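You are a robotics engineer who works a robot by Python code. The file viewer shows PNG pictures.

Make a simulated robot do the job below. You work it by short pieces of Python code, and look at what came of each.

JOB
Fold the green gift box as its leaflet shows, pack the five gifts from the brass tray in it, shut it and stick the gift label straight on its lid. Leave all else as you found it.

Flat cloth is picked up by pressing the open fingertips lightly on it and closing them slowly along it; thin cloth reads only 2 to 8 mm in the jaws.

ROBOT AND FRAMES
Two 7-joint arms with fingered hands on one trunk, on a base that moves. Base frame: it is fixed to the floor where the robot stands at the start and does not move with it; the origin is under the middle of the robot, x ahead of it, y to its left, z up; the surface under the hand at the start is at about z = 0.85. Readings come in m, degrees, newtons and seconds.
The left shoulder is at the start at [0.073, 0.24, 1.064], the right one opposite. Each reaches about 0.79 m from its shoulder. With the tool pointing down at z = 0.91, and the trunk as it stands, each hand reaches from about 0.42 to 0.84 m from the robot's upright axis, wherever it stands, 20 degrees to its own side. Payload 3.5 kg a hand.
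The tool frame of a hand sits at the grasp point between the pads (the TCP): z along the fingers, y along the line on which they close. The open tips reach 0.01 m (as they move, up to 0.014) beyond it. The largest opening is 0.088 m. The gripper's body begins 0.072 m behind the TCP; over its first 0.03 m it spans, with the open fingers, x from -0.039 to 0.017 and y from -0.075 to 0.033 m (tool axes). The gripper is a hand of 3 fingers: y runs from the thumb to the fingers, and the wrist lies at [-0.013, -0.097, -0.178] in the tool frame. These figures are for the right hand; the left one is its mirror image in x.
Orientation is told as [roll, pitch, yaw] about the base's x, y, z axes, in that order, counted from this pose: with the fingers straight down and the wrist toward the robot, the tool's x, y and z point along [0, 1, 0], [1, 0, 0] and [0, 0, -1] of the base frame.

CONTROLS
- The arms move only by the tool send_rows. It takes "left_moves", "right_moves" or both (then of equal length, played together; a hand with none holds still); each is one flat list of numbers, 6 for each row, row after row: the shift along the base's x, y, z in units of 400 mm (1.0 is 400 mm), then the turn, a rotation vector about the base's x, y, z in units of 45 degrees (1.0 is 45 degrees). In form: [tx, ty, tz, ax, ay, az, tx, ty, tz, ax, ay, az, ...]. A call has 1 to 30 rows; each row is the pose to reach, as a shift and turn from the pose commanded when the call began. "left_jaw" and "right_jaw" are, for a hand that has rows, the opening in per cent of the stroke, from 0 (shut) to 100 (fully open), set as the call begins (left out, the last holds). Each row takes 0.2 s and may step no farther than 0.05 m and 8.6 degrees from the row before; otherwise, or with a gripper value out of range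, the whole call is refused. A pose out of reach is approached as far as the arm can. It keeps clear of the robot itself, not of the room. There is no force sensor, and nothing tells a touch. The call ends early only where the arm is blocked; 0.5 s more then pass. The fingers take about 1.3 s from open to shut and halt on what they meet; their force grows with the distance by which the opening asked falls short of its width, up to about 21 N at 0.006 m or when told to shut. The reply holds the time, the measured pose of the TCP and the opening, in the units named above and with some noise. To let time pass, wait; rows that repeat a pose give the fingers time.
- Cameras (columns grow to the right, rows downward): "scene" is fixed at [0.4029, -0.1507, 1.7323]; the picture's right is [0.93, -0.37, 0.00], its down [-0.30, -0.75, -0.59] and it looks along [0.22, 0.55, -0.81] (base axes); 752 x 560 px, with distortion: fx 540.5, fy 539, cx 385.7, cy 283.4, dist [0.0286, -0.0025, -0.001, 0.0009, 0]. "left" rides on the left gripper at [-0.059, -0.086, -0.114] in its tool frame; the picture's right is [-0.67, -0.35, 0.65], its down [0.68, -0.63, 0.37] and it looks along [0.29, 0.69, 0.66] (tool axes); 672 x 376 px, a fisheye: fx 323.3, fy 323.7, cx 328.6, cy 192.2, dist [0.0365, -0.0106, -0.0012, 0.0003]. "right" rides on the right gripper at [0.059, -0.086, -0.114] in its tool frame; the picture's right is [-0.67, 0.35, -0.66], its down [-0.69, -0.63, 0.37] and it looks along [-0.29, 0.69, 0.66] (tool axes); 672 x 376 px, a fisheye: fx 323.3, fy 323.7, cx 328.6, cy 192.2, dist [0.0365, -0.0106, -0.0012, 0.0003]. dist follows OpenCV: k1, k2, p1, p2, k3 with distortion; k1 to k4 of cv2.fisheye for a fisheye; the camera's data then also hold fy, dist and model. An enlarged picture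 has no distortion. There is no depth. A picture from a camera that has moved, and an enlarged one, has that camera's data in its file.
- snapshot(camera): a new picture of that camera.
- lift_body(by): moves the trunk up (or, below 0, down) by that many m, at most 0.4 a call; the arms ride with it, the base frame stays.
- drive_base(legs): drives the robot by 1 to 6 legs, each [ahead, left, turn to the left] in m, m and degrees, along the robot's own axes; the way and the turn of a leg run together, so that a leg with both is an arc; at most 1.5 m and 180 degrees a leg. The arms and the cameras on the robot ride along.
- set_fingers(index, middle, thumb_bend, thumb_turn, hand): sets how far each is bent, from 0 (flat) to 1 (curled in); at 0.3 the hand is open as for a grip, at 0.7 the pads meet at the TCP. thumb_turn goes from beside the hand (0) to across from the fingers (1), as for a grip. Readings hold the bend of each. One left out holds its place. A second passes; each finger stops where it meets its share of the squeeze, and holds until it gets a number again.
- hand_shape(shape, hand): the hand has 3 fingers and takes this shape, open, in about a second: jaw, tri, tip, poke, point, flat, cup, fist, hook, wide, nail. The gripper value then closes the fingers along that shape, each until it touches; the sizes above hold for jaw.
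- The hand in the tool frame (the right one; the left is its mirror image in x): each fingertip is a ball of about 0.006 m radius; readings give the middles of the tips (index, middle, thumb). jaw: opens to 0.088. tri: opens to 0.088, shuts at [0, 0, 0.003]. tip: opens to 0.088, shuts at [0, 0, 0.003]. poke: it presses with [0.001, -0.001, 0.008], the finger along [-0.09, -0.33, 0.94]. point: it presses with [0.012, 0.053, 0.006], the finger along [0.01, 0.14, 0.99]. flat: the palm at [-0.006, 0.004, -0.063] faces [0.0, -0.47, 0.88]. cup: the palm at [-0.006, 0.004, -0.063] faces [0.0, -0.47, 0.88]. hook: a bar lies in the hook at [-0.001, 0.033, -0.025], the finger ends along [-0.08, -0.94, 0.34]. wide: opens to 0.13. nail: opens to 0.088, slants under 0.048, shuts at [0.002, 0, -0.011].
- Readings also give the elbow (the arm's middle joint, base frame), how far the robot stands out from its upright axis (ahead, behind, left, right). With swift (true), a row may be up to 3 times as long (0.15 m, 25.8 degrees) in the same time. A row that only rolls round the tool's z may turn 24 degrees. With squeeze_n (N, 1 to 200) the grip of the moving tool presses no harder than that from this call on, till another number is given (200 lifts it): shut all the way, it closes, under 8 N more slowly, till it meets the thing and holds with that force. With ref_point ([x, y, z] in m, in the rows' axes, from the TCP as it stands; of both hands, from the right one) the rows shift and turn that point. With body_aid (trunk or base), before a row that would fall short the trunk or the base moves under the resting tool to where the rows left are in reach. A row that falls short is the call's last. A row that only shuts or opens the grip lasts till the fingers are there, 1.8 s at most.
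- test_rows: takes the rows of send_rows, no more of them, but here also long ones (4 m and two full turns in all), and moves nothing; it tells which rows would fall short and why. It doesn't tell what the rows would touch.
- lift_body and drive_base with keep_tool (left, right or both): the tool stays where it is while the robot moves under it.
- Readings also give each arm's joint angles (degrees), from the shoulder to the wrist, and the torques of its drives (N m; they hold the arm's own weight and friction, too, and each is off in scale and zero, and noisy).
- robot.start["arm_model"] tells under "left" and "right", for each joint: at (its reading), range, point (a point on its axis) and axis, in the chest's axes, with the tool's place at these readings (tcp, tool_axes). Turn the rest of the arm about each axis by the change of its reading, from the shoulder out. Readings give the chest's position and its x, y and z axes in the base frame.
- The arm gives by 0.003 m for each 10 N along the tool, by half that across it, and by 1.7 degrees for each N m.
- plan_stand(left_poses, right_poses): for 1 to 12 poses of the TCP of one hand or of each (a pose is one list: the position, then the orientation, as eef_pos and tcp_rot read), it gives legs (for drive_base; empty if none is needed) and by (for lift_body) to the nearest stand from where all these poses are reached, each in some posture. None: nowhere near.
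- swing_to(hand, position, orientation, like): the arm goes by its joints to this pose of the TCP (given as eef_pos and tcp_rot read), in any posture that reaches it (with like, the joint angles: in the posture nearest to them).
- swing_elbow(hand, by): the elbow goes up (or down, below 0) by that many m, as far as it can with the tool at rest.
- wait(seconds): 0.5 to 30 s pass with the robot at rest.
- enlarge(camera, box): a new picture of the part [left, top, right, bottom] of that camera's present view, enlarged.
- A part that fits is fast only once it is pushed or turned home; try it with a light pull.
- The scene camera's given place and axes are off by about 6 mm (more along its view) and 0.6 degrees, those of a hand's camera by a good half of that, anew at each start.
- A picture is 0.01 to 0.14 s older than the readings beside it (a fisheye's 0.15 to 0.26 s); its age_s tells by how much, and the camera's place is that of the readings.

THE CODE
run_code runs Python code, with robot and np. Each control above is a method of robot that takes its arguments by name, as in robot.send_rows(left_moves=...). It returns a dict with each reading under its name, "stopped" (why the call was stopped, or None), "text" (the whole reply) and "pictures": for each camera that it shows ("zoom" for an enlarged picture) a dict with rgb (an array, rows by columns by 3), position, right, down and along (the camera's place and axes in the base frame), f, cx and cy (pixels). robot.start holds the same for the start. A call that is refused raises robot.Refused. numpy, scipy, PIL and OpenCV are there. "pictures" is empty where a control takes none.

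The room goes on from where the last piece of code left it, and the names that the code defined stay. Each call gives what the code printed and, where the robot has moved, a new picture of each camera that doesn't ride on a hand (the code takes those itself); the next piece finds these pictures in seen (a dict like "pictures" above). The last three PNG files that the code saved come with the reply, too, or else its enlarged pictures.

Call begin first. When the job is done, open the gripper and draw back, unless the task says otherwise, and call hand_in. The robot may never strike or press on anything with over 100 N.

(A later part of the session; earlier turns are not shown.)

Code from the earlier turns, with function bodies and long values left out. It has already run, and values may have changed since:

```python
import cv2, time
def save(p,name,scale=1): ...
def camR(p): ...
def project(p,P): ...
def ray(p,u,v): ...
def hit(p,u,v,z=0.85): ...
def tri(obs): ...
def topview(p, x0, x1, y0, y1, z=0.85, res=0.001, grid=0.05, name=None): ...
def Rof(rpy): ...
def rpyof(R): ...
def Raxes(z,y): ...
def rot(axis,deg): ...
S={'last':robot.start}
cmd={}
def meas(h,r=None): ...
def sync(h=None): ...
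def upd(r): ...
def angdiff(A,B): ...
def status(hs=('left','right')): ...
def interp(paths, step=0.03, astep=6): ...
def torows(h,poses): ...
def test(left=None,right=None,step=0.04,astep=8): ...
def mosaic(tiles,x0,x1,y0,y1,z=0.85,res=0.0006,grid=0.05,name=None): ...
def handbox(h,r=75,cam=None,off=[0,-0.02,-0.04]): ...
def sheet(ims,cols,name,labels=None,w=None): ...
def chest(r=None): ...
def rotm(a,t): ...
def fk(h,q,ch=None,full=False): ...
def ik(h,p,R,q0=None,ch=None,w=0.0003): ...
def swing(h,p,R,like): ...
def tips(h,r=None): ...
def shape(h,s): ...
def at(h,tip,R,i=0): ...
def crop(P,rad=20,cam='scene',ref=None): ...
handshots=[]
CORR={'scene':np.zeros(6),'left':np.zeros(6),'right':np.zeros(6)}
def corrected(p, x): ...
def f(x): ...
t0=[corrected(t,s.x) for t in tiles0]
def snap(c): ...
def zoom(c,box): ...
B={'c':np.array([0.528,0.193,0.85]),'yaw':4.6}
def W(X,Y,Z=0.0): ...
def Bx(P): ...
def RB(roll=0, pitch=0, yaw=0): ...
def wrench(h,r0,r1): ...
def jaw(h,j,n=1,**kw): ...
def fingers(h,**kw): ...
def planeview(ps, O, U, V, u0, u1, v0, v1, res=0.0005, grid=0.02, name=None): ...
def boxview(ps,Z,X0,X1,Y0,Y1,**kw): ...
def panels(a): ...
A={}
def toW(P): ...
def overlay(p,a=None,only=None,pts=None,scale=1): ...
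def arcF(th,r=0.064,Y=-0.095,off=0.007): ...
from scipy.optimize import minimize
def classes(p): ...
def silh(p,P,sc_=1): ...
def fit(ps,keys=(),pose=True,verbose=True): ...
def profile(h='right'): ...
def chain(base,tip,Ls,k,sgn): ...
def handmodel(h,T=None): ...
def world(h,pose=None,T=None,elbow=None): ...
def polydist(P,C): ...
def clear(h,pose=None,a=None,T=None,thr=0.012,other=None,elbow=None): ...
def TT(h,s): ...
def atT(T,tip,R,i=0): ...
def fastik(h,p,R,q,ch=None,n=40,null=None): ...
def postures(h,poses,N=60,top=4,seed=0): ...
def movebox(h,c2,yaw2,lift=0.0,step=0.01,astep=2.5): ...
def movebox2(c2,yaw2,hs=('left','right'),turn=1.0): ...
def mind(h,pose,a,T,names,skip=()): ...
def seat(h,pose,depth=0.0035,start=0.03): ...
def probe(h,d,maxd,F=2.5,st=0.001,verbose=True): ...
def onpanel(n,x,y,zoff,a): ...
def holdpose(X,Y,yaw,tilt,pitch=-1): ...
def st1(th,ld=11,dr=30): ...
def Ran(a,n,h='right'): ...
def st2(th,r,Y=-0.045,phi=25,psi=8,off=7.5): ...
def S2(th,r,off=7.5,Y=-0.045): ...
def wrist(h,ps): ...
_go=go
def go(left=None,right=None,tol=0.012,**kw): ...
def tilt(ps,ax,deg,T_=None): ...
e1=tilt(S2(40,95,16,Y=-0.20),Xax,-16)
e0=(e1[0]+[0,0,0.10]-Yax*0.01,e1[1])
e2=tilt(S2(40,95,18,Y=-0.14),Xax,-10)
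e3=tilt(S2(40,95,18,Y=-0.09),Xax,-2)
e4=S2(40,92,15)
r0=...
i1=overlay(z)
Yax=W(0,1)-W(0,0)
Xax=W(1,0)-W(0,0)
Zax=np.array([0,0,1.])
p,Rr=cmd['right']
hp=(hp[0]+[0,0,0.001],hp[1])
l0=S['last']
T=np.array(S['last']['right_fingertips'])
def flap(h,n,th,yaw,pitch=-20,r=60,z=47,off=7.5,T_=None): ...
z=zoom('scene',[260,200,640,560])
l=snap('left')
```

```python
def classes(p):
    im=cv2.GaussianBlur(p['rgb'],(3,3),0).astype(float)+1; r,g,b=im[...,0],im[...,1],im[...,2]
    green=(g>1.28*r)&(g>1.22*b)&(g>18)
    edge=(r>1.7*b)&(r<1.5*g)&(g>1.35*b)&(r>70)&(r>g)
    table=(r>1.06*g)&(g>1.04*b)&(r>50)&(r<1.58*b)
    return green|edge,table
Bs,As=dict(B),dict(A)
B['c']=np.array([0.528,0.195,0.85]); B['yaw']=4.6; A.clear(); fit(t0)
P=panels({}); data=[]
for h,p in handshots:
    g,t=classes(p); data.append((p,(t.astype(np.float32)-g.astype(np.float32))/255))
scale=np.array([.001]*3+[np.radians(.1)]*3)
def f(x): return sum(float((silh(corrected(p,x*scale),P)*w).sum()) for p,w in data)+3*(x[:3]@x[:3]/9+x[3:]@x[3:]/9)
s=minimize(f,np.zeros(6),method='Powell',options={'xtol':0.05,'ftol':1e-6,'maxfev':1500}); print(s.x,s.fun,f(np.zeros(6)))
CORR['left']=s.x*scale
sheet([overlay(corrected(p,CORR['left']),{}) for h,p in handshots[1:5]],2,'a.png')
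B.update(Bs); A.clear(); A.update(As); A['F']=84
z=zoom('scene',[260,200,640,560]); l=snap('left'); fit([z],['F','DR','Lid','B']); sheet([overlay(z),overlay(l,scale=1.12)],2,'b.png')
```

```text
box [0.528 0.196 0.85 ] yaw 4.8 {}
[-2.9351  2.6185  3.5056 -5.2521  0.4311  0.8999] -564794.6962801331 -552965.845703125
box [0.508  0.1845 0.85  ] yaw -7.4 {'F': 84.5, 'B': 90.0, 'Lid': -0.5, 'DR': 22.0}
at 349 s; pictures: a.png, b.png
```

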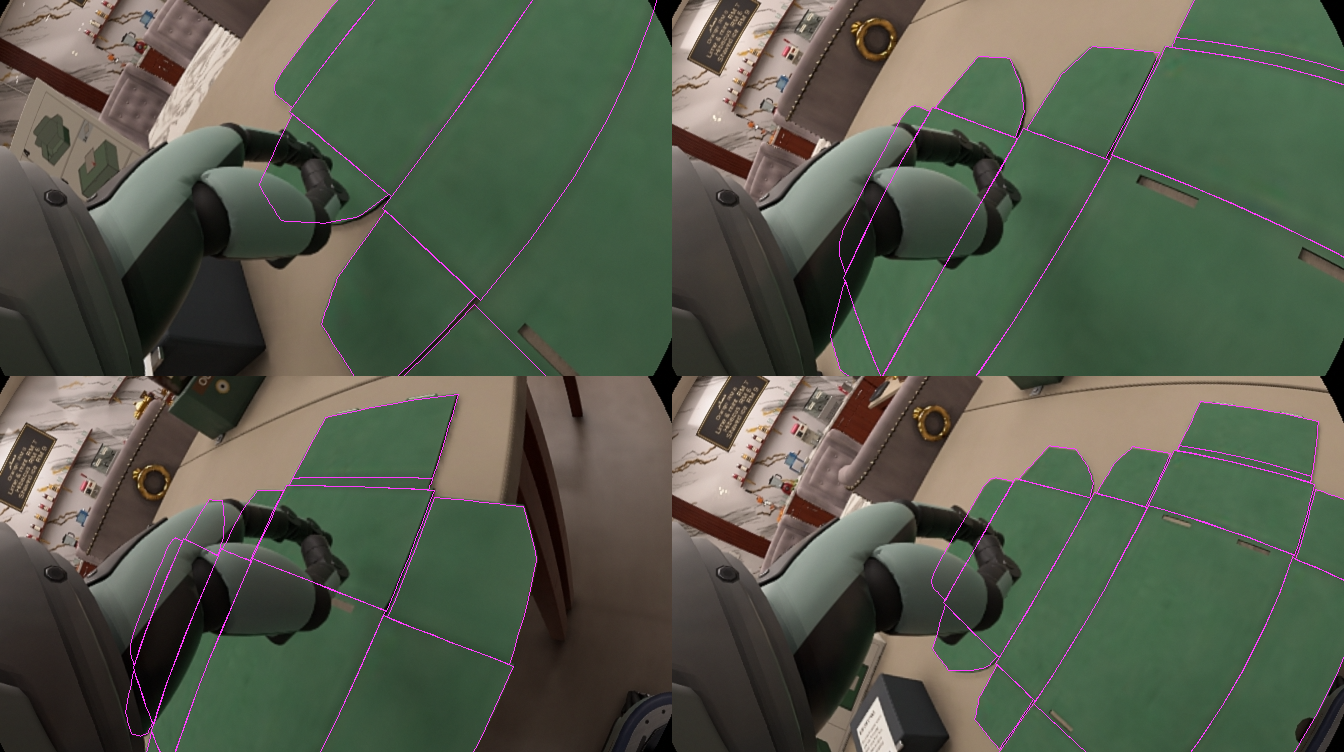

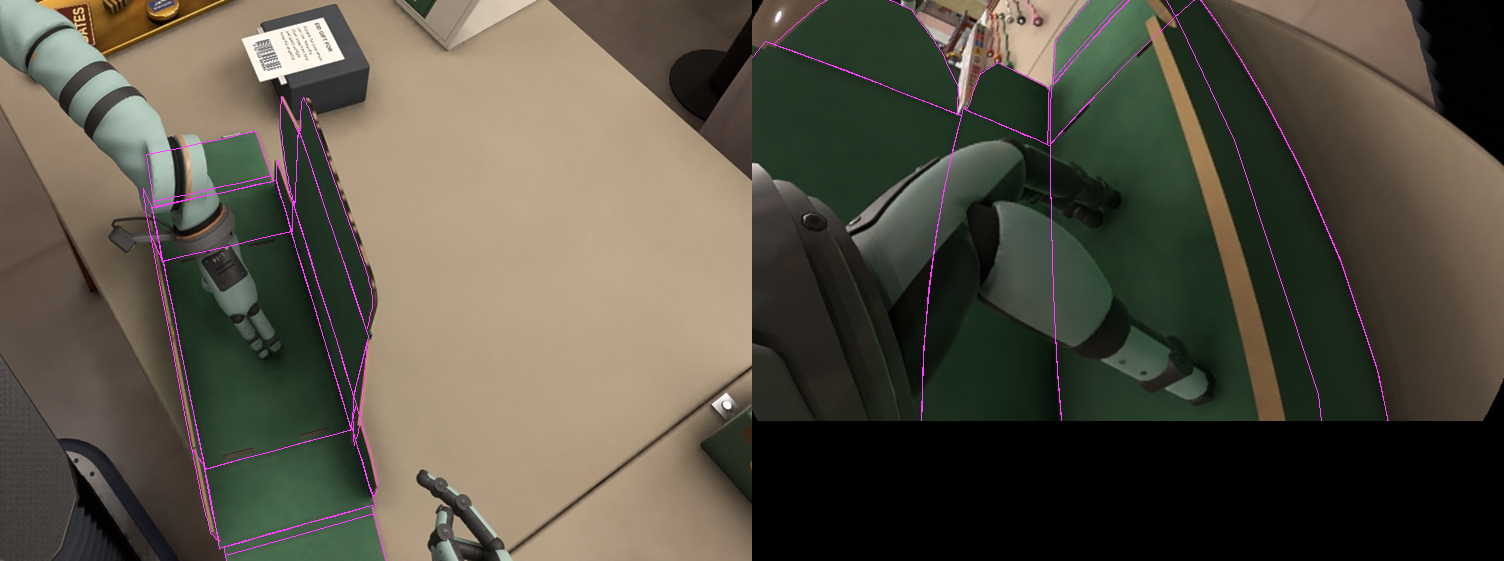

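```python
A['F']=87
def fpath(h,n,ths,y0,y1,**kw): return [flap(h,n,th,np.interp(th,[0,90],[y0,y1]),**kw)[0] for th in ths]
sweep=fpath('right','BR',(0,15,30,45,60,75,90,105,118),105,72)
s0=fpath('right','BR',(0,),105,72,off=20)[0]; pre=(s0[0]-Yax*0.05+Zax*0.08,s0[1]); mid=(s0[0]-Yax*0.04,s0[1])
Q=postures('right',[pre,mid,s0]+sweep+fpath('right','FR',(0,60,120),60,80),N=40,top=3)
print(test(right=[pre,mid,s0]+sweep))
```

```text
every row is in reach
right fingertips at the last pose, as now bent (base frame): [[0.517, 0.086, 0.899], [0.505, 0.014, 0.924], [0.501, 0.059, 0.911]]
at 349 s; pictures: scene
```

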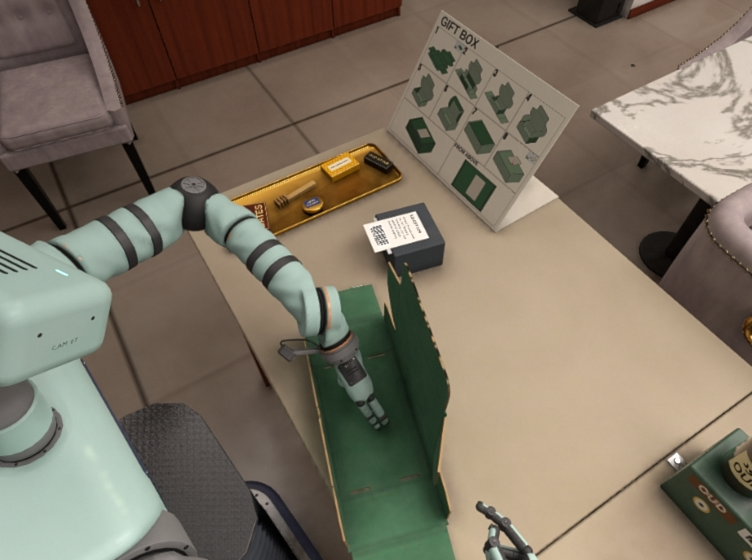

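```python
def check(h,path,a=None,T_=None,thr=0.004,other=None):
    bad=[]
    for i,ps in enumerate(interp({h:path},0.015,6)[h]):
        c=clear(h,ps,a,T_,thr=thr,other=other)
        if c: bad.append((i,c))
    print('check',bad[:12] if bad else 'clear'); return not bad
check('right',[pre,mid,s0])
go(right=[pre,mid,s0])
go(right=sweep,step=0.012)
A['BR']=115; l1=snap('left'); i1=overlay(l1,only=['BR','B','SR'])
go(right=fpath('right','BR',(100,85,70,60),105,72),step=0.012)
A['BR']=85; l=snap('left'); z=zoom('scene',[320,400,500,560])
sheet([i1,overlay(l,only=['BR','B','SR']),overlay(z,only=['BR','B','SR','F'])],3,'a.png',w=650)
```

```text
check clear
right pos [ 0.6025 -0.0512  0.8826] rpy [  0.1 -19.8  97.4] err mm [2.1 0.2 2.5] deg 0.3 w 0.0803 q [ 50  91 -69  92 -36  66  56] el [ 0.4  -0.3   1.16]
right pos [0.507  0.0363 0.8818] rpy [  0.3 -20.1  64.5] err mm [ 0.4 -0.7  1.7] deg 0.3 w 0.0002 q [ -2  86 -18 135  66 -19  11] el [ 0.32 -0.34  1.11]
right pos [ 0.5173 -0.0217  0.8808] rpy [  0.3 -20.1  75.2] err mm [0.4 1.  0.7] deg 0.5 w 0.0806 q [ 34 106 -66 126   7  22  49] el [ 0.35 -0.32  1.21]
at 361 s; pictures: scene, a.png
```

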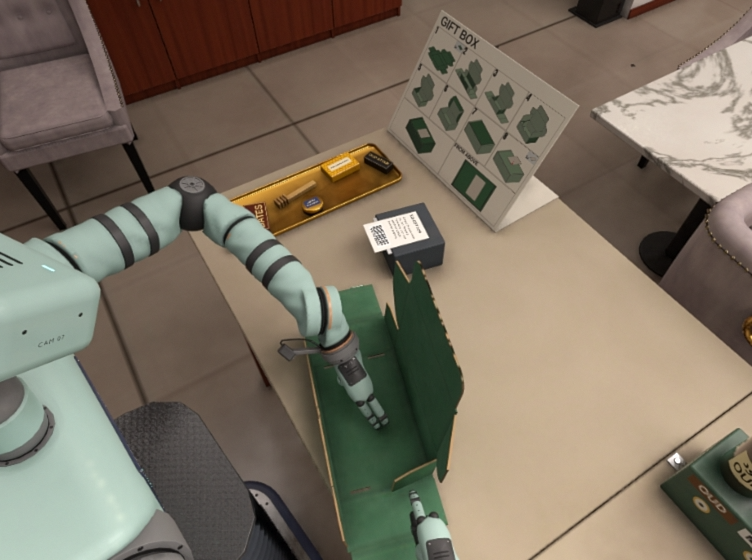

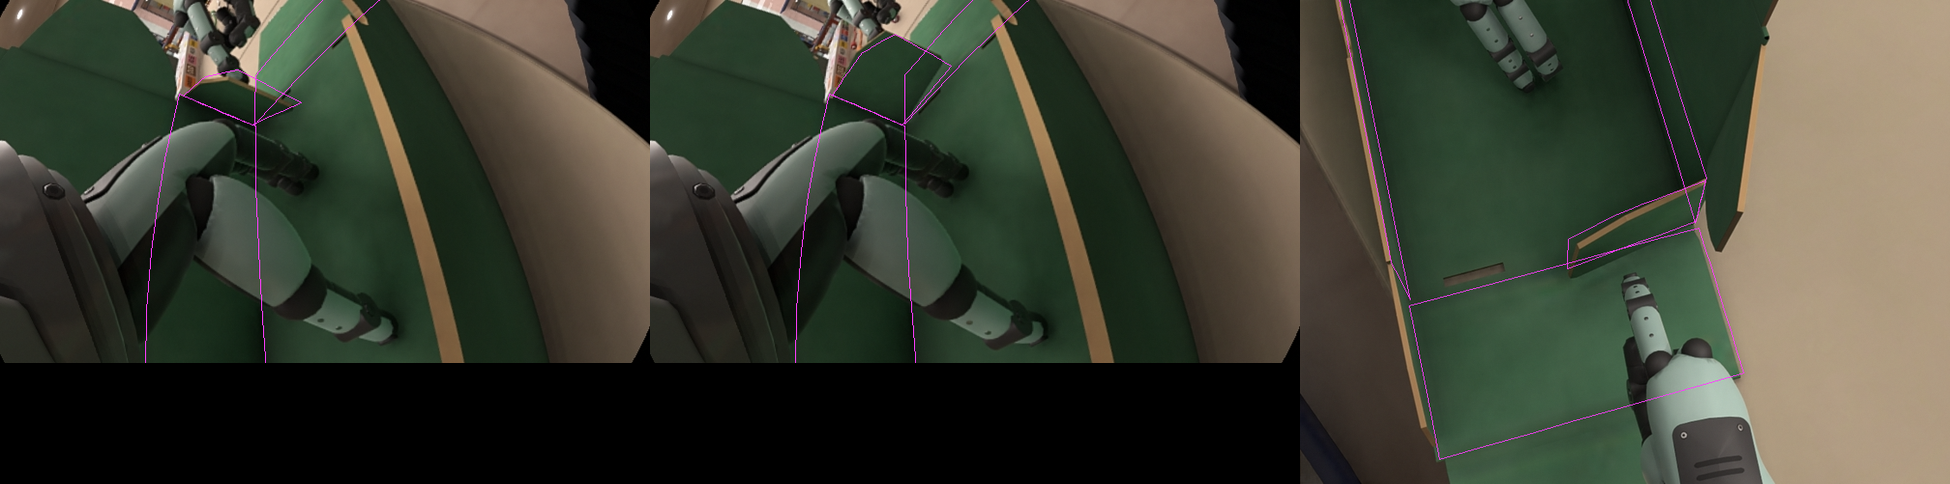

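```python
go(right=fpath('right','BR',(80,100,115,126),105,72),step=0.012,quiet=True)
go(right=fpath('right','BR',(110,90,70),105,72),step=0.012,quiet=True)
go(right=(cmd['right'][0]-Yax*0.07+Zax*0.02,cmd['right'][1]))
A['BR']=86; l=snap('left'); z=zoom('scene',[260,200,640,560]); fit([z],['DR','Lid','B'])
z2=zoom('scene',[320,400,500,560])
sheet([overlay(l),overlay(z),overlay(z2,only=['BR','B','SR','F'])],3,'a.png',w=650)
```

```text
right pos [ 0.5007 -0.0808  0.9007] rpy [  0.  -20.1  71.7] err mm [0.4 1.6 0.6] deg 0.3 w 0.0807 q [-36  74  25 124 138 -47 -54] el [ 0.22 -0.36  1.1 ]
box [0.51   0.1855 0.85  ] yaw -8.3 {'F': 87.0, 'B': 90.0, 'Lid': -8.5, 'DR': 20.5, 'BR': 86.0}
at 370 s; pictures: scene, a.png
```

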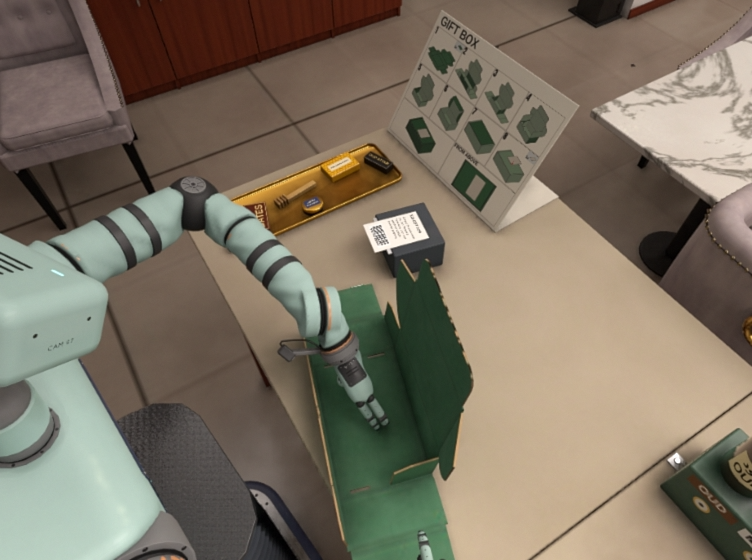

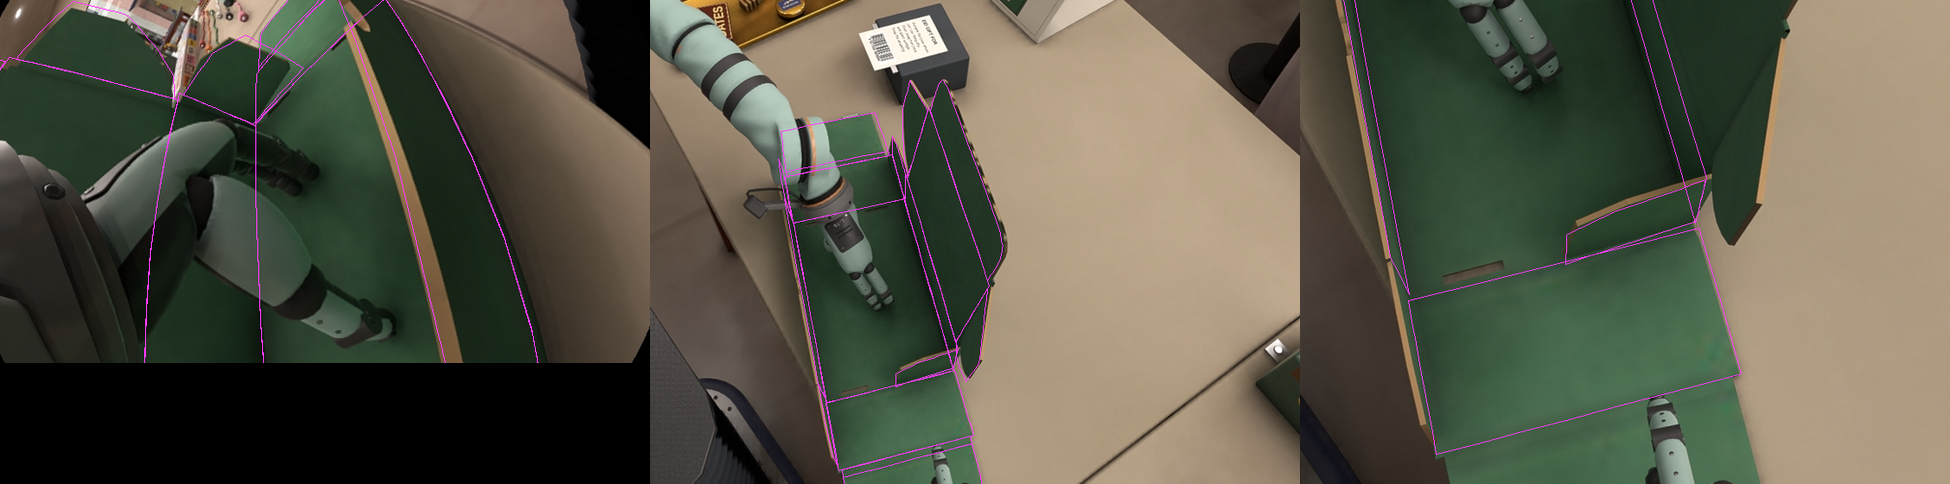

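```python
A.update({'B':86,'Lid':-3,'BR':89})
hcmd=cmd['left']
go(left=(hcmd[0]+[0,0,0.012],hcmd[1]),right=(cmd['right'][0]+Zax*0.05,cmd['right'][1]),quiet=True)
r=upd(robot.drive_base(legs=[[0,0,-20],[-0.07,0,0]],keep_tool='both')); print(r['stopped'],r['robot x, y, heading']); sync(); status()
go(left=hcmd,step=0.004); print(Bx(tips('left')))
Yax=W(0,1)-W(0,0); Xax=W(1,0)-W(0,0)
sweep=fpath('right','FR',(0,15,30,45,60,75,90,105,116,124),68,85)
s0=fpath('right','FR',(0,),68,85,off=20)[0]; pre=(s0[0]-Yax*0.05+Zax*0.05,s0[1]); mid=(s0[0]-Yax*0.04,s0[1])
Q=postures('right',[pre,mid,s0]+sweep,N=40,top=3)
print(test(right=[pre,mid,s0]+sweep)); check('right',[pre,mid,s0])
```

```text
None [0.0176, 0.1506, -1.8]
left pos [0.5059 0.2106 0.8681] rpy [  8.   -2.1 -77.5] err mm [0. 0. 0.] deg 0.0 w 0.0801 q [ 76  57 -77 108  90 -44   1] el [0.34 0.56 1.11]
right pos [ 0.4985 -0.0822  0.952 ] rpy [  0.  -20.   71.6] err mm [0. 0. 0.] deg 0.0 w 0.0807 q [ 42  73 -32 103 137 -61 -38] el [ 0.2  -0.36  1.08]
left pos [0.5068 0.2095 0.8598] rpy [  7.9  -1.6 -77.4] err mm [-0.4 -0.4  2.3] deg 0.2 w 0.0803 q [ 75  56 -78 107  89 -44   1] el [0.34 0.56 1.11]
[[ 0.0061 -0.0248  0.0084]
 [ 0.0217 -0.021   0.0098]
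 [-0.0246  0.0711  0.0068]]
margin 49 [ -1  76  -1 136 107 -45 -16] -> [ 41  51 -36 108 108 -59 -22] el [ 0.07 -0.39  1.06] [ 0.24 -0.3   0.98]
margin 48 [ -1  64   4 136 106 -60 -10] -> [ 36  44 -27 108 105 -69 -19] el [ 0.06 -0.36  1.  ] [ 0.23 -0.27  0.95]
margin 47 [ -1  83  -5 136 108 -37 -19] -> [ 43  54 -41 108 109 -54 -24] el [ 0.08 -0.39  1.09] [ 0.24 -0.3   1.  ]
every row is in reach
right fingertips at the last pose, as now bent (base frame): [[0.47, 0.1, 0.9], [0.473, 0.026, 0.925], [0.46, 0.069, 0.913]]
check clear
at 382 s; pictures: scene
```

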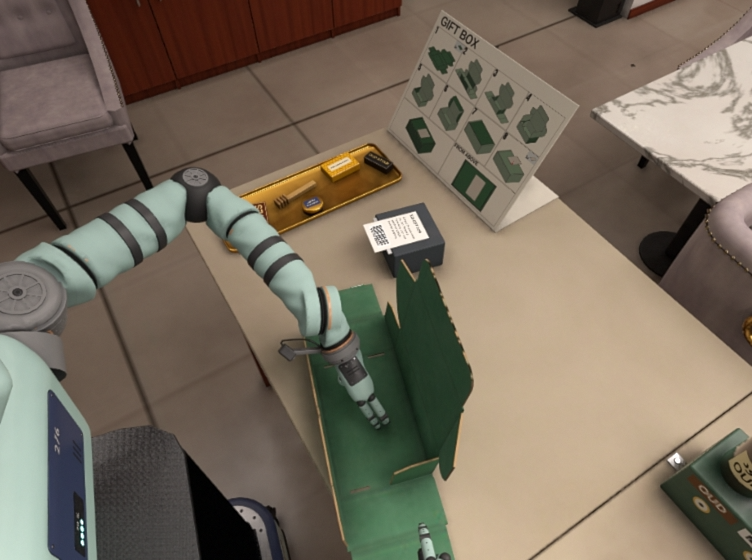

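```python
kw=dict(z=32,pitch=-15)
sweep=fpath('right','FR',(0,15,30,45,60,75,90,105,116,125),68,85,**kw)
s0=fpath('right','FR',(0,),68,85,off=20,**kw)[0]; pre=(s0[0]-Yax*0.05+Zax*0.06,s0[1]); mid=(s0[0]-Yax*0.04,s0[1])
check('right',[pre,mid,s0])
for th in (30,90,125): print(clear('right',*flap('right','FR',th,np.interp(th,[0,90],[68,85]),**kw),T))
go(right=[pre,mid,s0]) and go(right=sweep,step=0.012)
go(right=fpath('right','FR',(110,90,70),68,85,**kw),step=0.012,quiet=True)
go(right=(cmd['right'][0]-Yax*0.07+Zax*0.04,cmd['right'][1]))
A['FR']=88; l=snap('left'); z=zoom('scene',[260,200,640,560]); fit([z],['Lid'])
z2=zoom('scene',[320,400,500,560])
sheet([overlay(l),overlay(z),overlay(z2,only=['BR','B','SR','F','FR'])],3,'a.png',w=650)
```

```text
check clear
FR/idx2:0 FR/idx3:0 FR/idx1:6
FR/idx3:0 FR/idx2:1 FR/idx1:10
FR/idx3:0 FR/idx2:2 FR/idx1:9
right pos [ 0.3731 -0.026   0.868 ] rpy [  0.1 -14.8  59.9] err mm [ 2.5 -0.4 -0.4] deg 0.3 w 0.0807 q [ 23  78 -38 136  77 -35   5] el [ 0.14 -0.38  1.07]
right pos [0.471  0.0466 0.8711] rpy [  0.1 -14.9  76.7] err mm [ 0.1 -2.3 -1.1] deg 0.1 w 0.0807 q [ 50  58 -50 109 107 -51 -21] el [ 0.26 -0.31  1.03]
right pos [ 0.4507 -0.0749  0.9099] rpy [ -0.1 -15.   73. ] err mm [ 0.9  0.6 -2.3] deg 0.1 w 0.0807 q [ 37  77 -35 113 130 -54 -36] el [ 0.18 -0.37  1.09]
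box [0.511 0.185 0.85 ] yaw -6.3 {'F': 87.0, 'B': 86.0, 'Lid': -3.5, 'DR': 20.5, 'BR': 89.0, 'FR': 88.0}
at 395 s; pictures: scene, a.png
```

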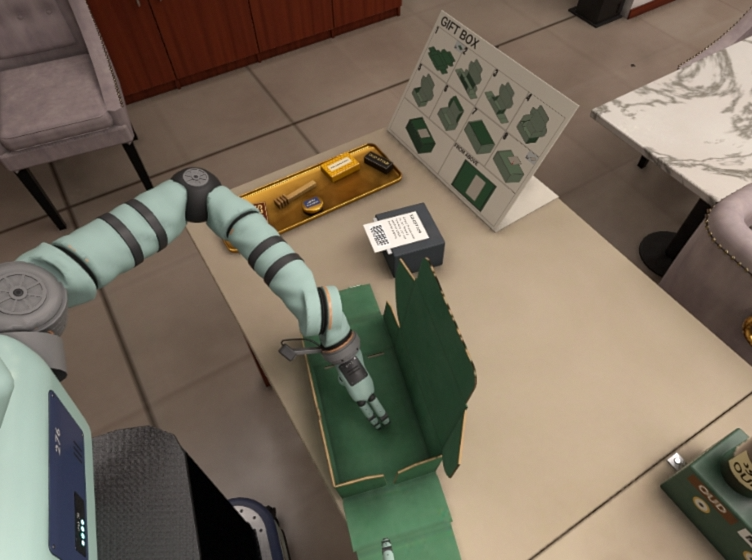

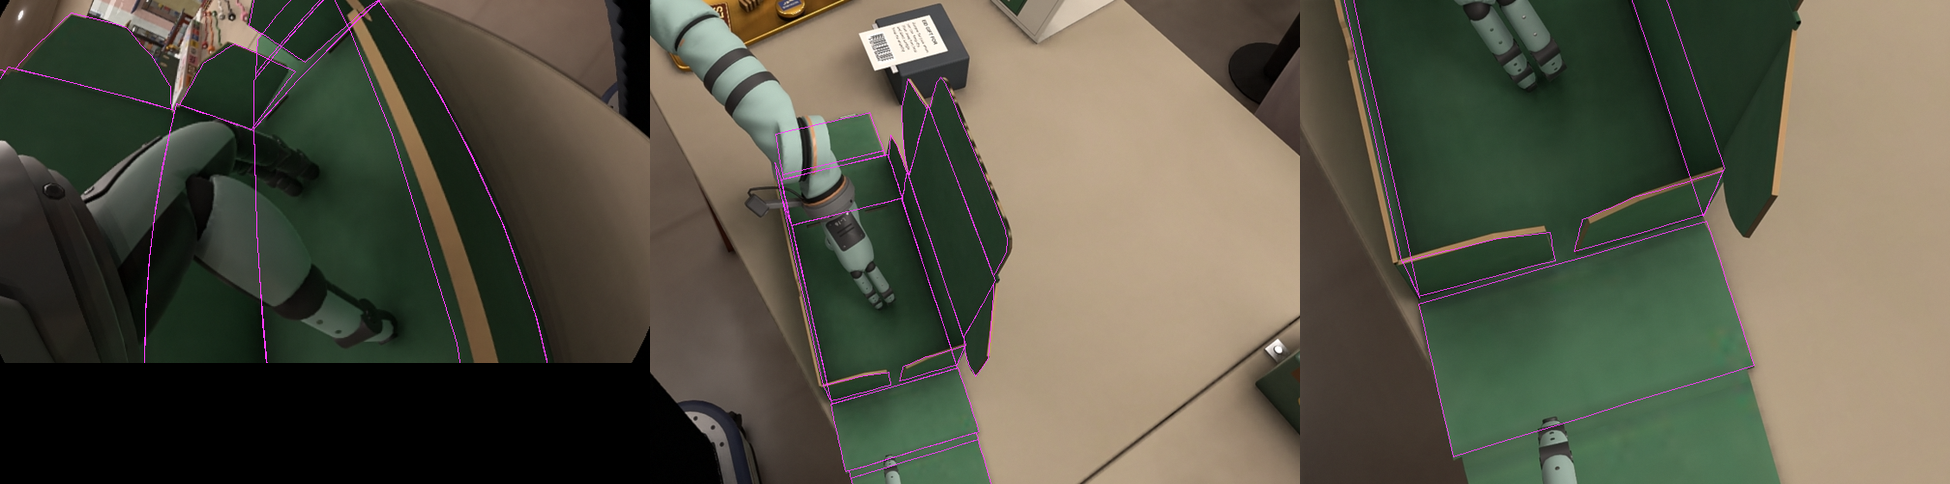

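```python
A.update({'F':85.5}); Yax=W(0,1)-W(0,0); Xax=W(1,0)-W(0,0)
def axes():
    global Xax,Yax
    Yax=W(0,1)-W(0,0); Xax=W(1,0)-W(0,0)
def gripF(Y,yaw,z=54): return (onpanel('F',-78-z,Y*1000,0,A),RB(0,0,yaw))
gl=gripF(0.08,-16); gr=gripF(-0.075,20)
print(clear('right',gr,T=TT('right','shut'),other=world('left',gl,TT('left','shut'))))
go(left=(cmd['left'][0]+Zax*0.10-Xax*0.01,cmd['left'][1]),right=(W(-0.08,-0.22,0.14),RB(0,0,40)))
shape('right','jaw'); go(left=[cmd['left']],right=[cmd['right']],left_jaw=45,right_jaw=45,quiet=True)
go(left=[(gl[0]+Zax*0.06,gl[1]),gl],right=[(gr[0]+Zax*0.07,gr[1]),gr])
go(left=[cmd['left']]*2,right=[cmd['right']]*2,left_jaw=0,right_jaw=0,quiet=True)
movebox2((0.493,0.215),26,turn=0.8)
go(left=[cmd['left']],right=[cmd['right']],left_jaw=45,right_jaw=45,quiet=True)
go(left=(cmd['left'][0]+Zax*0.07,cmd['left'][1]),right=(cmd['right'][0]+Zax*0.07,cmd['right'][1]),quiet=True)
go(left=(np.array([0.36,0.52,1.03]),Rof([0,0,-35])),right=(np.array([0.46,-0.08,1.03]),Rof([0,0,60])))
z=zoom('scene',[220,200,620,560]); fit([z],['Lid','B']); axes(); overlay(z).save('a.png')
```

```text
F/idx3:-3 F/th3:0 F/mid3:1 F/idx2:7 F/th2:8 F/mid2:12
left pos [0.496  0.211  0.9576] rpy [  7.9  -1.9 -77.5] err mm [-1.3 -0.   0.1] deg 0.2 w 0.0801 q [ 85  63 -74 114 101 -52   6] el [0.34 0.57 1.16]
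right pos [ 0.4084 -0.0251  0.9888] rpy [-0.1  0.2 33.8] err mm [ 1.1 -0.2 -1.2] deg 0.2 w 0.0807 q [ 66  82 -48 142  91 -75  67] el [ 0.23 -0.35  1.16]
left pos [0.4387 0.2735 0.9059] rpy [ -0.3   0.  -22.4] err mm [ 0.7 -0.   1.1] deg 0.3 w 0.0401 q [ 82  70 -82 138  65 -77 100] el [0.32 0.6  1.16]
right pos [0.4191 0.1209 0.9039] rpy [ 0.2  0.1 13.9] err mm [-1.9  1.4 -0.9] deg 0.3 w 0.0404 q [  81   42  -75  130   75 -108  124] el [ 0.36 -0.2   1.09]
left pos [0.3867 0.2488 0.9059] rpy [ 0.2 -0.1  3.7] err mm [ 2.7 -2.1  1.1] deg 0.3 w 0.0 q [  54   41  -54  144  103 -164  163] el [0.32 0.52 0.99]
right pos [0.4514 0.1106 0.9034] rpy [ 0.   0.1 39.5] err mm [-0.6 -0.9 -1.4] deg 0.1 w 0.0 q [ 76  50 -69 124  71 -78  76] el [ 0.34 -0.25  1.09]
SHORT left [  2.  -2. -66.] ['left hand out of reach, approached as far as the arm can: row 1 (row 1: joint 4, 6 at its end (1 is at the shoulder); short by 0.023 m and 0.0 degrees)']
left pos [0.3855 0.2486 0.9089] rpy [0.3 0.6 3.5] err mm [  25.5 -271.4 -121.1] deg 38.5 w 0.0395 q [  56   41  -54  144  104 -164  164] el [0.32 0.52 0.99]
right pos [0.4524 0.091  0.9337] rpy [ 0.   0.1 41.5] err mm [ -7.6 171.  -96.3] deg 18.5 w 0.0397 q [ 78  56 -66 126  78 -76  70] el [ 0.33 -0.27  1.12]
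SHORT left [  26. -271. -121.] ['left hand out of reach, approached as far as the arm can: row 1 (row 1: joint 4, 6 at its end (1 is at the shoulder); short by 0.029 m and 4.0 degrees)']
box [0.491 0.21  0.85 ] yaw 25.4 {'F': 85.5, 'B': 86.0, 'Lid': -3.5, 'DR': 20.5, 'BR': 89.0, 'FR': 88.0}
at 417 s; pictures: scene, a.png
```

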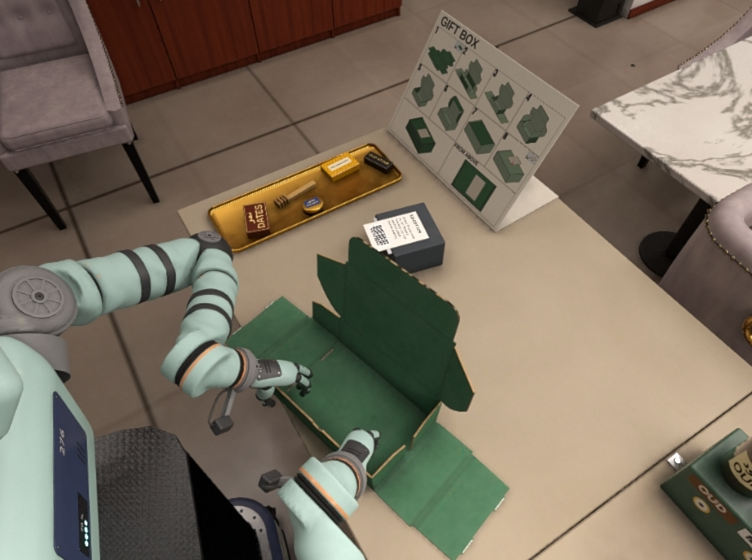

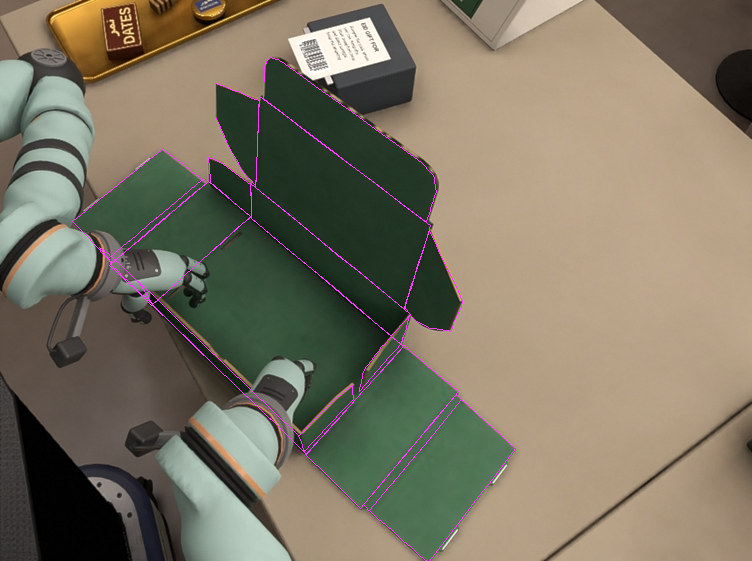

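```python
class Halt(Exception): pass
def go(left=None,right=None,tol=0.012,soft=False,**kw):
    ok=_go(left=left,right=right,**kw); hs=[h for h,w in (('left',left),('right',right)) if w is not None]
    txt=[x for x in S['last']['text'].split('\n') if 'short by' in x]
    bad=[h for h in hs if np.linalg.norm(meas(h)[0]-cmd[h][0])>tol or angdiff(meas(h)[1],cmd[h][1])>5]
    if txt or bad or not ok:
        print('SHORT',bad,txt); status(hs)
        if txt or not ok:
            for h in hs: sync(h)
        if not soft: raise Halt('move fell short')
        return False
    return True
sync()
go(right=(cmd['right'][0]+Zax*0.05,cmd['right'][1]))
r=upd(robot.drive_base(legs=[[-0.09,0,0]],keep_tool='both')); print(r['stopped'],r['robot x, y, heading']); sync(); status()
go(left=(cmd['left'][0]+Zax*0.08,cmd['left'][1]))
go(left=(np.array([0.34,0.52,1.03]),Rof([0,0,-35])),right=(np.array([0.44,-0.08,1.03]),Rof([0,0,50])))
z=zoom('scene',[220,200,620,560]); fit([z],['Lid','B']); axes(); overlay(z).save('a.png')
```

```text
right pos [0.4529 0.0907 0.984 ] rpy [ 0.   0.1 41.5] err mm [ 0.5 -0.3  0.3] deg 0.0 w 0.0397 q [ 85  58 -64 127  88 -79  71] el [ 0.33 -0.26  1.15]
None [-0.0715, 0.1529, -1.7]
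left pos [0.3907 0.2473 0.9084] rpy [0.2 0.4 3.3] err mm [0. 0. 0.] deg 0.0 w 0.0395 q [  45   27  -33  127   79 -151  121] el [0.21 0.48 0.93]
right pos [0.4584 0.0897 0.9827] rpy [ 0.1  0.2 41.4] err mm [0. 0. 0.] deg 0.0 w 0.0397 q [ 85  52 -63 106  92 -74  52] el [ 0.26 -0.24  1.14]
left pos [0.3889 0.2502 0.9902] rpy [0.2 0.3 3.4] err mm [-1.8  2.9  1.8] deg 0.1 w 0.0395 q [  70   46  -44  129  105 -145  139] el [0.27 0.52 1.06]
left pos [0.339  0.5203 1.0312] rpy [  0.   -0.4 -34.9] err mm [-1.   0.3  1.2] deg 0.4 w 0.0395 q [  19   60   31  122  129 -127   40] el [0.08 0.65 1.  ]
right pos [ 0.4369 -0.0783  1.0313] rpy [ 0.  -0.1 50. ] err mm [-3.1  1.7  1.3] deg 0.1 w 0.0397 q [ 74  79 -50 107 120 -72  14] el [ 0.16 -0.34  1.17]
box [0.491 0.21  0.85 ] yaw 25.4 {'F': 85.5, 'B': 86.0, 'Lid': -3.5, 'DR': 20.5, 'BR': 89.0, 'FR': 88.0}
at 424 s; pictures: scene, a.png
```

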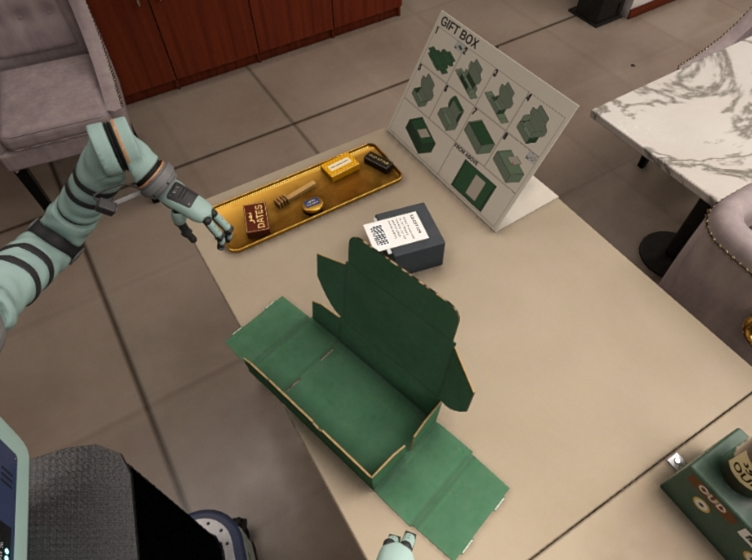

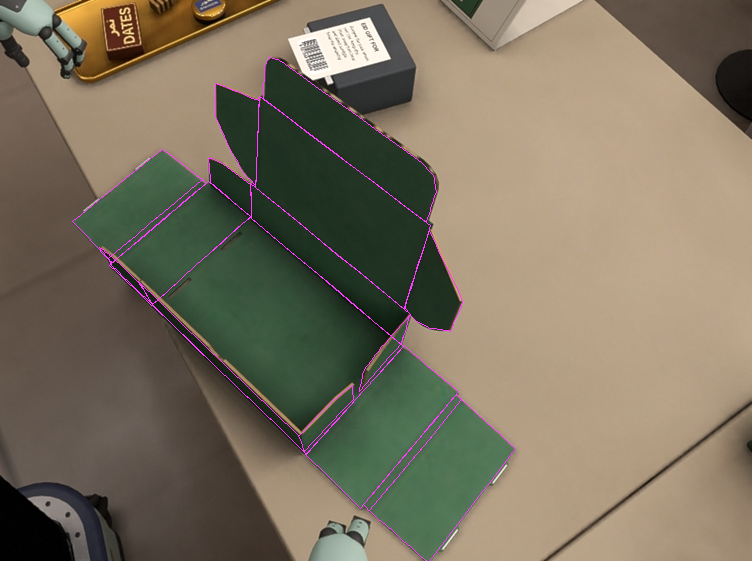

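```python
r=upd(robot.drive_base(legs=[[0.06,0,0],[0,0,9]],keep_tool='both')); print(r['stopped'],r['robot x, y, heading']); sync(); status()
jaw('right',100)
hp=holdpose(-0.005,-0.01,68,8,pitch=-1.8); hp=(hp[0]+[0,0,0.001],hp[1])
print(clear('right',hp,dict(A,BL=125,FL=125),thr=0.02))
hpath=[(hp[0]+Zax*0.14-Yax*0.08-Xax*0.03,hp[1]),(hp[0]+Zax*0.12-Xax*0.01,hp[1]),(hp[0]+Zax*0.010,hp[1])]
check('right',hpath); print(test(right=hpath))
shape('left','point'); upd(robot.wait(seconds=1)); T=np.array(S['last']['left_fingertips'])
kw=dict(z=32,pitch=-15)
def fplan(h,n,y0,y1,top=125):
    s=1 if n[1]=='L' else -1
    sweep=fpath(h,n,(0,15,30,45,60,75,90,105,116,top),y0,y1,**kw)
    s0=fpath(h,n,(0,),y0,y1,off=20,**kw)[0]; pre=(s0[0]+s*Yax*0.05+Zax*0.07,s0[1]); mid=(s0[0]+s*Yax*0.04,s0[1])
    back=fpath(h,n,(110,90,70),y0,y1,**kw); back.append((back[-1][0]+s*Yax*0.07+Zax*0.04,back[-1][1]))
    return [pre,mid,s0],sweep,back
bl=fplan('left','BL',-105,-75); fl=fplan('left','FL',-70,-85)
Q=postures('left',bl[0]+bl[1]+bl[2]+fl[0]+fl[1],N=40,top=3)
for th in (0,45,90,125): print(clear('left',*flap('left','BL',th,np.interp(th,[0,90],[-105,-75]),**kw),T,other=world('right',hp)))
```

```text
None [-0.0113, 0.1532, 7.0]
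left pos [0.3416 0.5201 1.0314] rpy [ -0.1   0.  -35.2] err mm [0. 0. 0.] deg 0.0 w 0.0395 q [  25   60   23  126  131 -126   42] el [0.09 0.67 1.  ]
right pos [ 0.437  -0.0799  1.0322] rpy [-0.4  0.2 50. ] err mm [0. 0. 0.] deg 0.0 w 0.0397 q [ 61 109 -46 128 125 -55  10] el [ 0.17 -0.35  1.23]
base/th3:1 base/idx3:2 table/th3:3 base/mid3:3 table/idx3:4 table/mid3:5 base/idx2:16 base/mid2:18 table/idx2:18 base/th2:19 table/mid2:20
check clear
every row is in reach
right fingertips at the last pose, as now bent (base frame): [[0.483, 0.246, 0.87], [0.497, 0.248, 0.871], [0.494, 0.147, 0.868]]
BL/idx2:0 BL/idx3:0 BL/idx1:3
BL/idx3:1 BL/idx2:1 BL/idx1:8
BL/idx3:0 BL/idx2:2 BL/idx1:11
BL/idx3:0 BL/idx2:2 BL/idx1:11
at 431 s; pictures: scene
```

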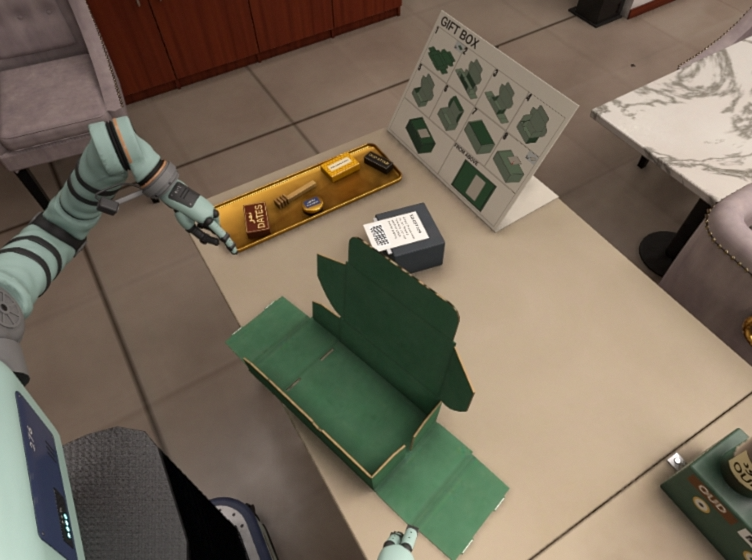

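```python
go(right=hpath); r0=S['last']
go(right=(hp[0]-Zax*0.005,hp[1])); print(wrench('right',r0,S['last']),Bx(tips('right')))
print('BL'); Q=postures('left',bl[0]+bl[1]+bl[2],N=30,top=3)
print('FL'); Q2=postures('left',fl[0]+fl[1],N=30,top=3)
for ps in (bl[0][0],bl[0][1],fl[0][0],fl[0][2]): print(wrist('left',ps))
print(test(left=bl[0]+bl[1]))
```

```text
right pos [0.49   0.1957 0.871 ] rpy [-8.  -1.8 93.3] err mm [-0.8 -3.1 -0.5] deg 0.1 w 0.0856 q [ 68  43 -59  98  98 -64 -10] el [ 0.36 -0.17  1.04]
right pos [0.4905 0.1954 0.8595] rpy [-8.3 -1.7 93.4] err mm [-0.3 -3.4  3. ] deg 0.3 w 0.0855 q [ 67  42 -59  97  97 -63 -11] el [ 0.36 -0.17  1.04]
[ 0.1588 -0.3227  8.9788] [[ 0.0066  0.0338  0.0083]
 [ 0.0216  0.0293  0.0093]
 [-0.0248 -0.0608  0.0069]]
BL
margin 20 [ 54  62 -30  71 -90 100  74] -> [ 21  71 -12 112 -93  63 123] el [0.19 0.64 1.06] [0.07 0.68 1.03]
margin 17 [  51   57  -20   71 -102  107   73] -> [  19   57    0  112 -110   81  119] el [0.19 0.63 1.04] [0.07 0.65 0.97]
margin 17 [ 83  75 -88  72 -44  79  63] -> [ 72  94 -84 115 -41  30 102] el [0.2  0.65 1.17] [0.1  0.69 1.19]
FL
[0.473  0.6509 1.0849]
[0.4773 0.6418 1.0149]
[0.1836 0.5239 1.0847]
[0.205  0.4788 1.0147]
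every row is in reach
left fingertips at the last pose, as now bent (base frame): [[0.477, 0.303, 0.887], [0.447, 0.368, 0.918], [0.454, 0.325, 0.902]]
at 436 s; pictures: scene
```

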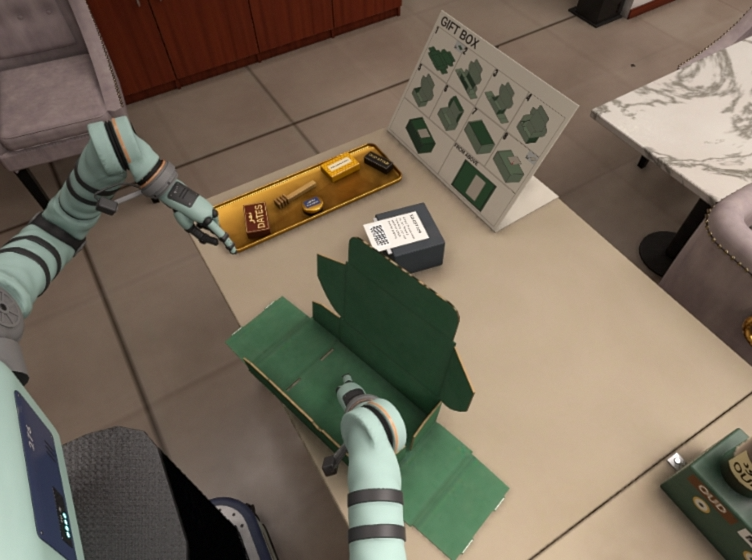

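```python
go(right=(cmd['right'][0]-Zax*0.001,cmd['right'][1]),quiet=True)
check('left',bl[0])
go(left=bl[0]); go(left=bl[1],step=0.012); go(left=bl[2],step=0.015)
A['BL']=88; z=zoom('scene',[220,200,620,560]); fit([z],['Lid']); axes()
overlay(zoom('scene',[220,270,420,420])).save('a.png')
fl=fplan('left','FL',-80,-85); print(test(left=fl[0]+fl[1]))
```

```text
check clear
left pos [0.5066 0.4664 0.8684] rpy [ -0.1 -14.9 -79.7] err mm [-0.7  0.4  0.3] deg 0.2 w 0.0806 q [  48   25   15   68  121 -136  -25] el [0.23 0.52 0.94]
left pos [0.452  0.3478 0.8726] rpy [  0.2 -15.  -49.8] err mm [-0.6 -1.1 -0.6] deg 0.2 w 0.0806 q [  26   13    4  114   85 -108    1] el [0.13 0.47 0.86]
left pos [0.402  0.4642 0.9143] rpy [  0.2 -15.  -56.5] err mm [-1.8 -0.7  1.1] deg 0.3 w 0.0 q [  22   34   15  114  116 -113   -2] el [0.1  0.58 0.9 ]
box [0.49 0.21 0.85] yaw 25.4 {'F': 85.5, 'B': 86.0, 'Lid': 0.5, 'DR': 20.5, 'BR': 89.0, 'FR': 88.0, 'BL': 88.0}
every row is in reach
left fingertips at the last pose, as now bent (base frame): [[0.426, 0.279, 0.887], [0.409, 0.349, 0.918], [0.409, 0.305, 0.902]]
at 449 s; pictures: scene, a.png
```

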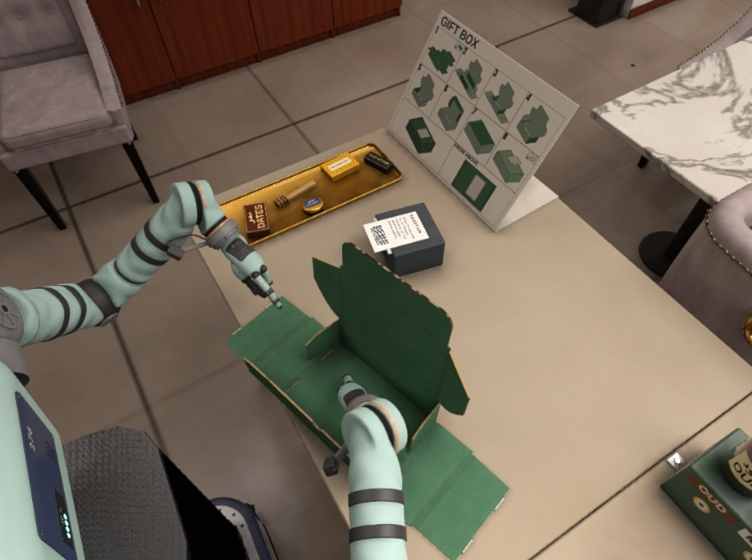

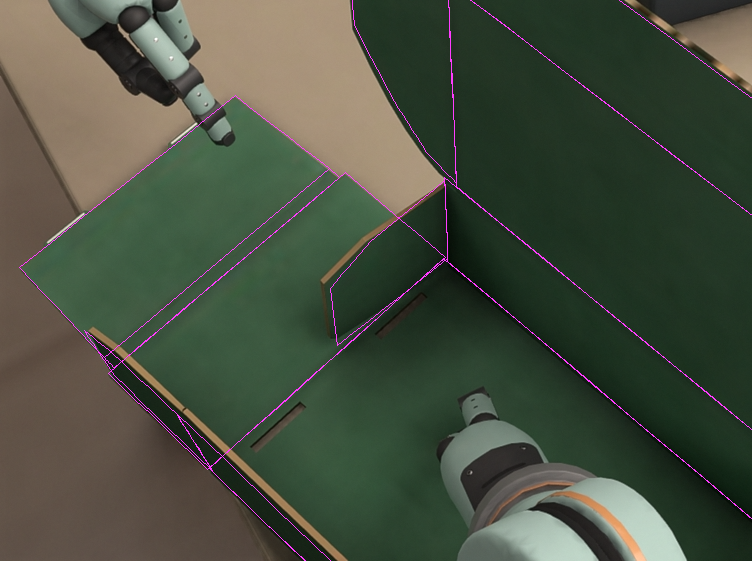

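```python
A.update({'B':88.5,'Lid':-2.5,'BL':84})
fl=fplan('left','FL',-80,-85,127); check('left',fl[0])
go(left=fl[0]); go(left=fl[1],step=0.012); go(left=fl[2],step=0.015)
A['FL']=88; z=zoom('scene',[220,200,620,560]); fit([z],['Lid']); axes()
sheet([overlay(zoom('scene',[220,270,420,420])),overlay(snap('right'),scale=1.12)],2,'a.png')
```

```text
check clear
left pos [0.303  0.3749 0.8679] rpy [  0.  -14.9 -54.8] err mm [ 0.2 -1.   0. ] deg 0.2 w 0.0 q [   2   18   10  138  101 -113    1] el [0.   0.49 0.85]
left pos [0.4102 0.327  0.8724] rpy [ -0.1 -14.8 -59.2] err mm [-0.7 -0.  -1.2] deg 0.4 w 0.0806 q [  23   15    1  120   94 -113    1] el [0.12 0.48 0.85]
left pos [0.3562 0.4418 0.9157] rpy [  0.1 -14.9 -58.4] err mm [-0.2 -0.9  2. ] deg 0.2 w 0.0 q [  16   33   16  124  118 -115    2] el [0.07 0.57 0.89]
box [0.491 0.21  0.85 ] yaw 25.4 {'F': 85.5, 'B': 88.5, 'Lid': -2.5, 'DR': 20.5, 'BR': 89.0, 'FR': 88.0, 'BL': 84.0, 'FL': 88.0}
at 461 s; pictures: scene, a.png
```

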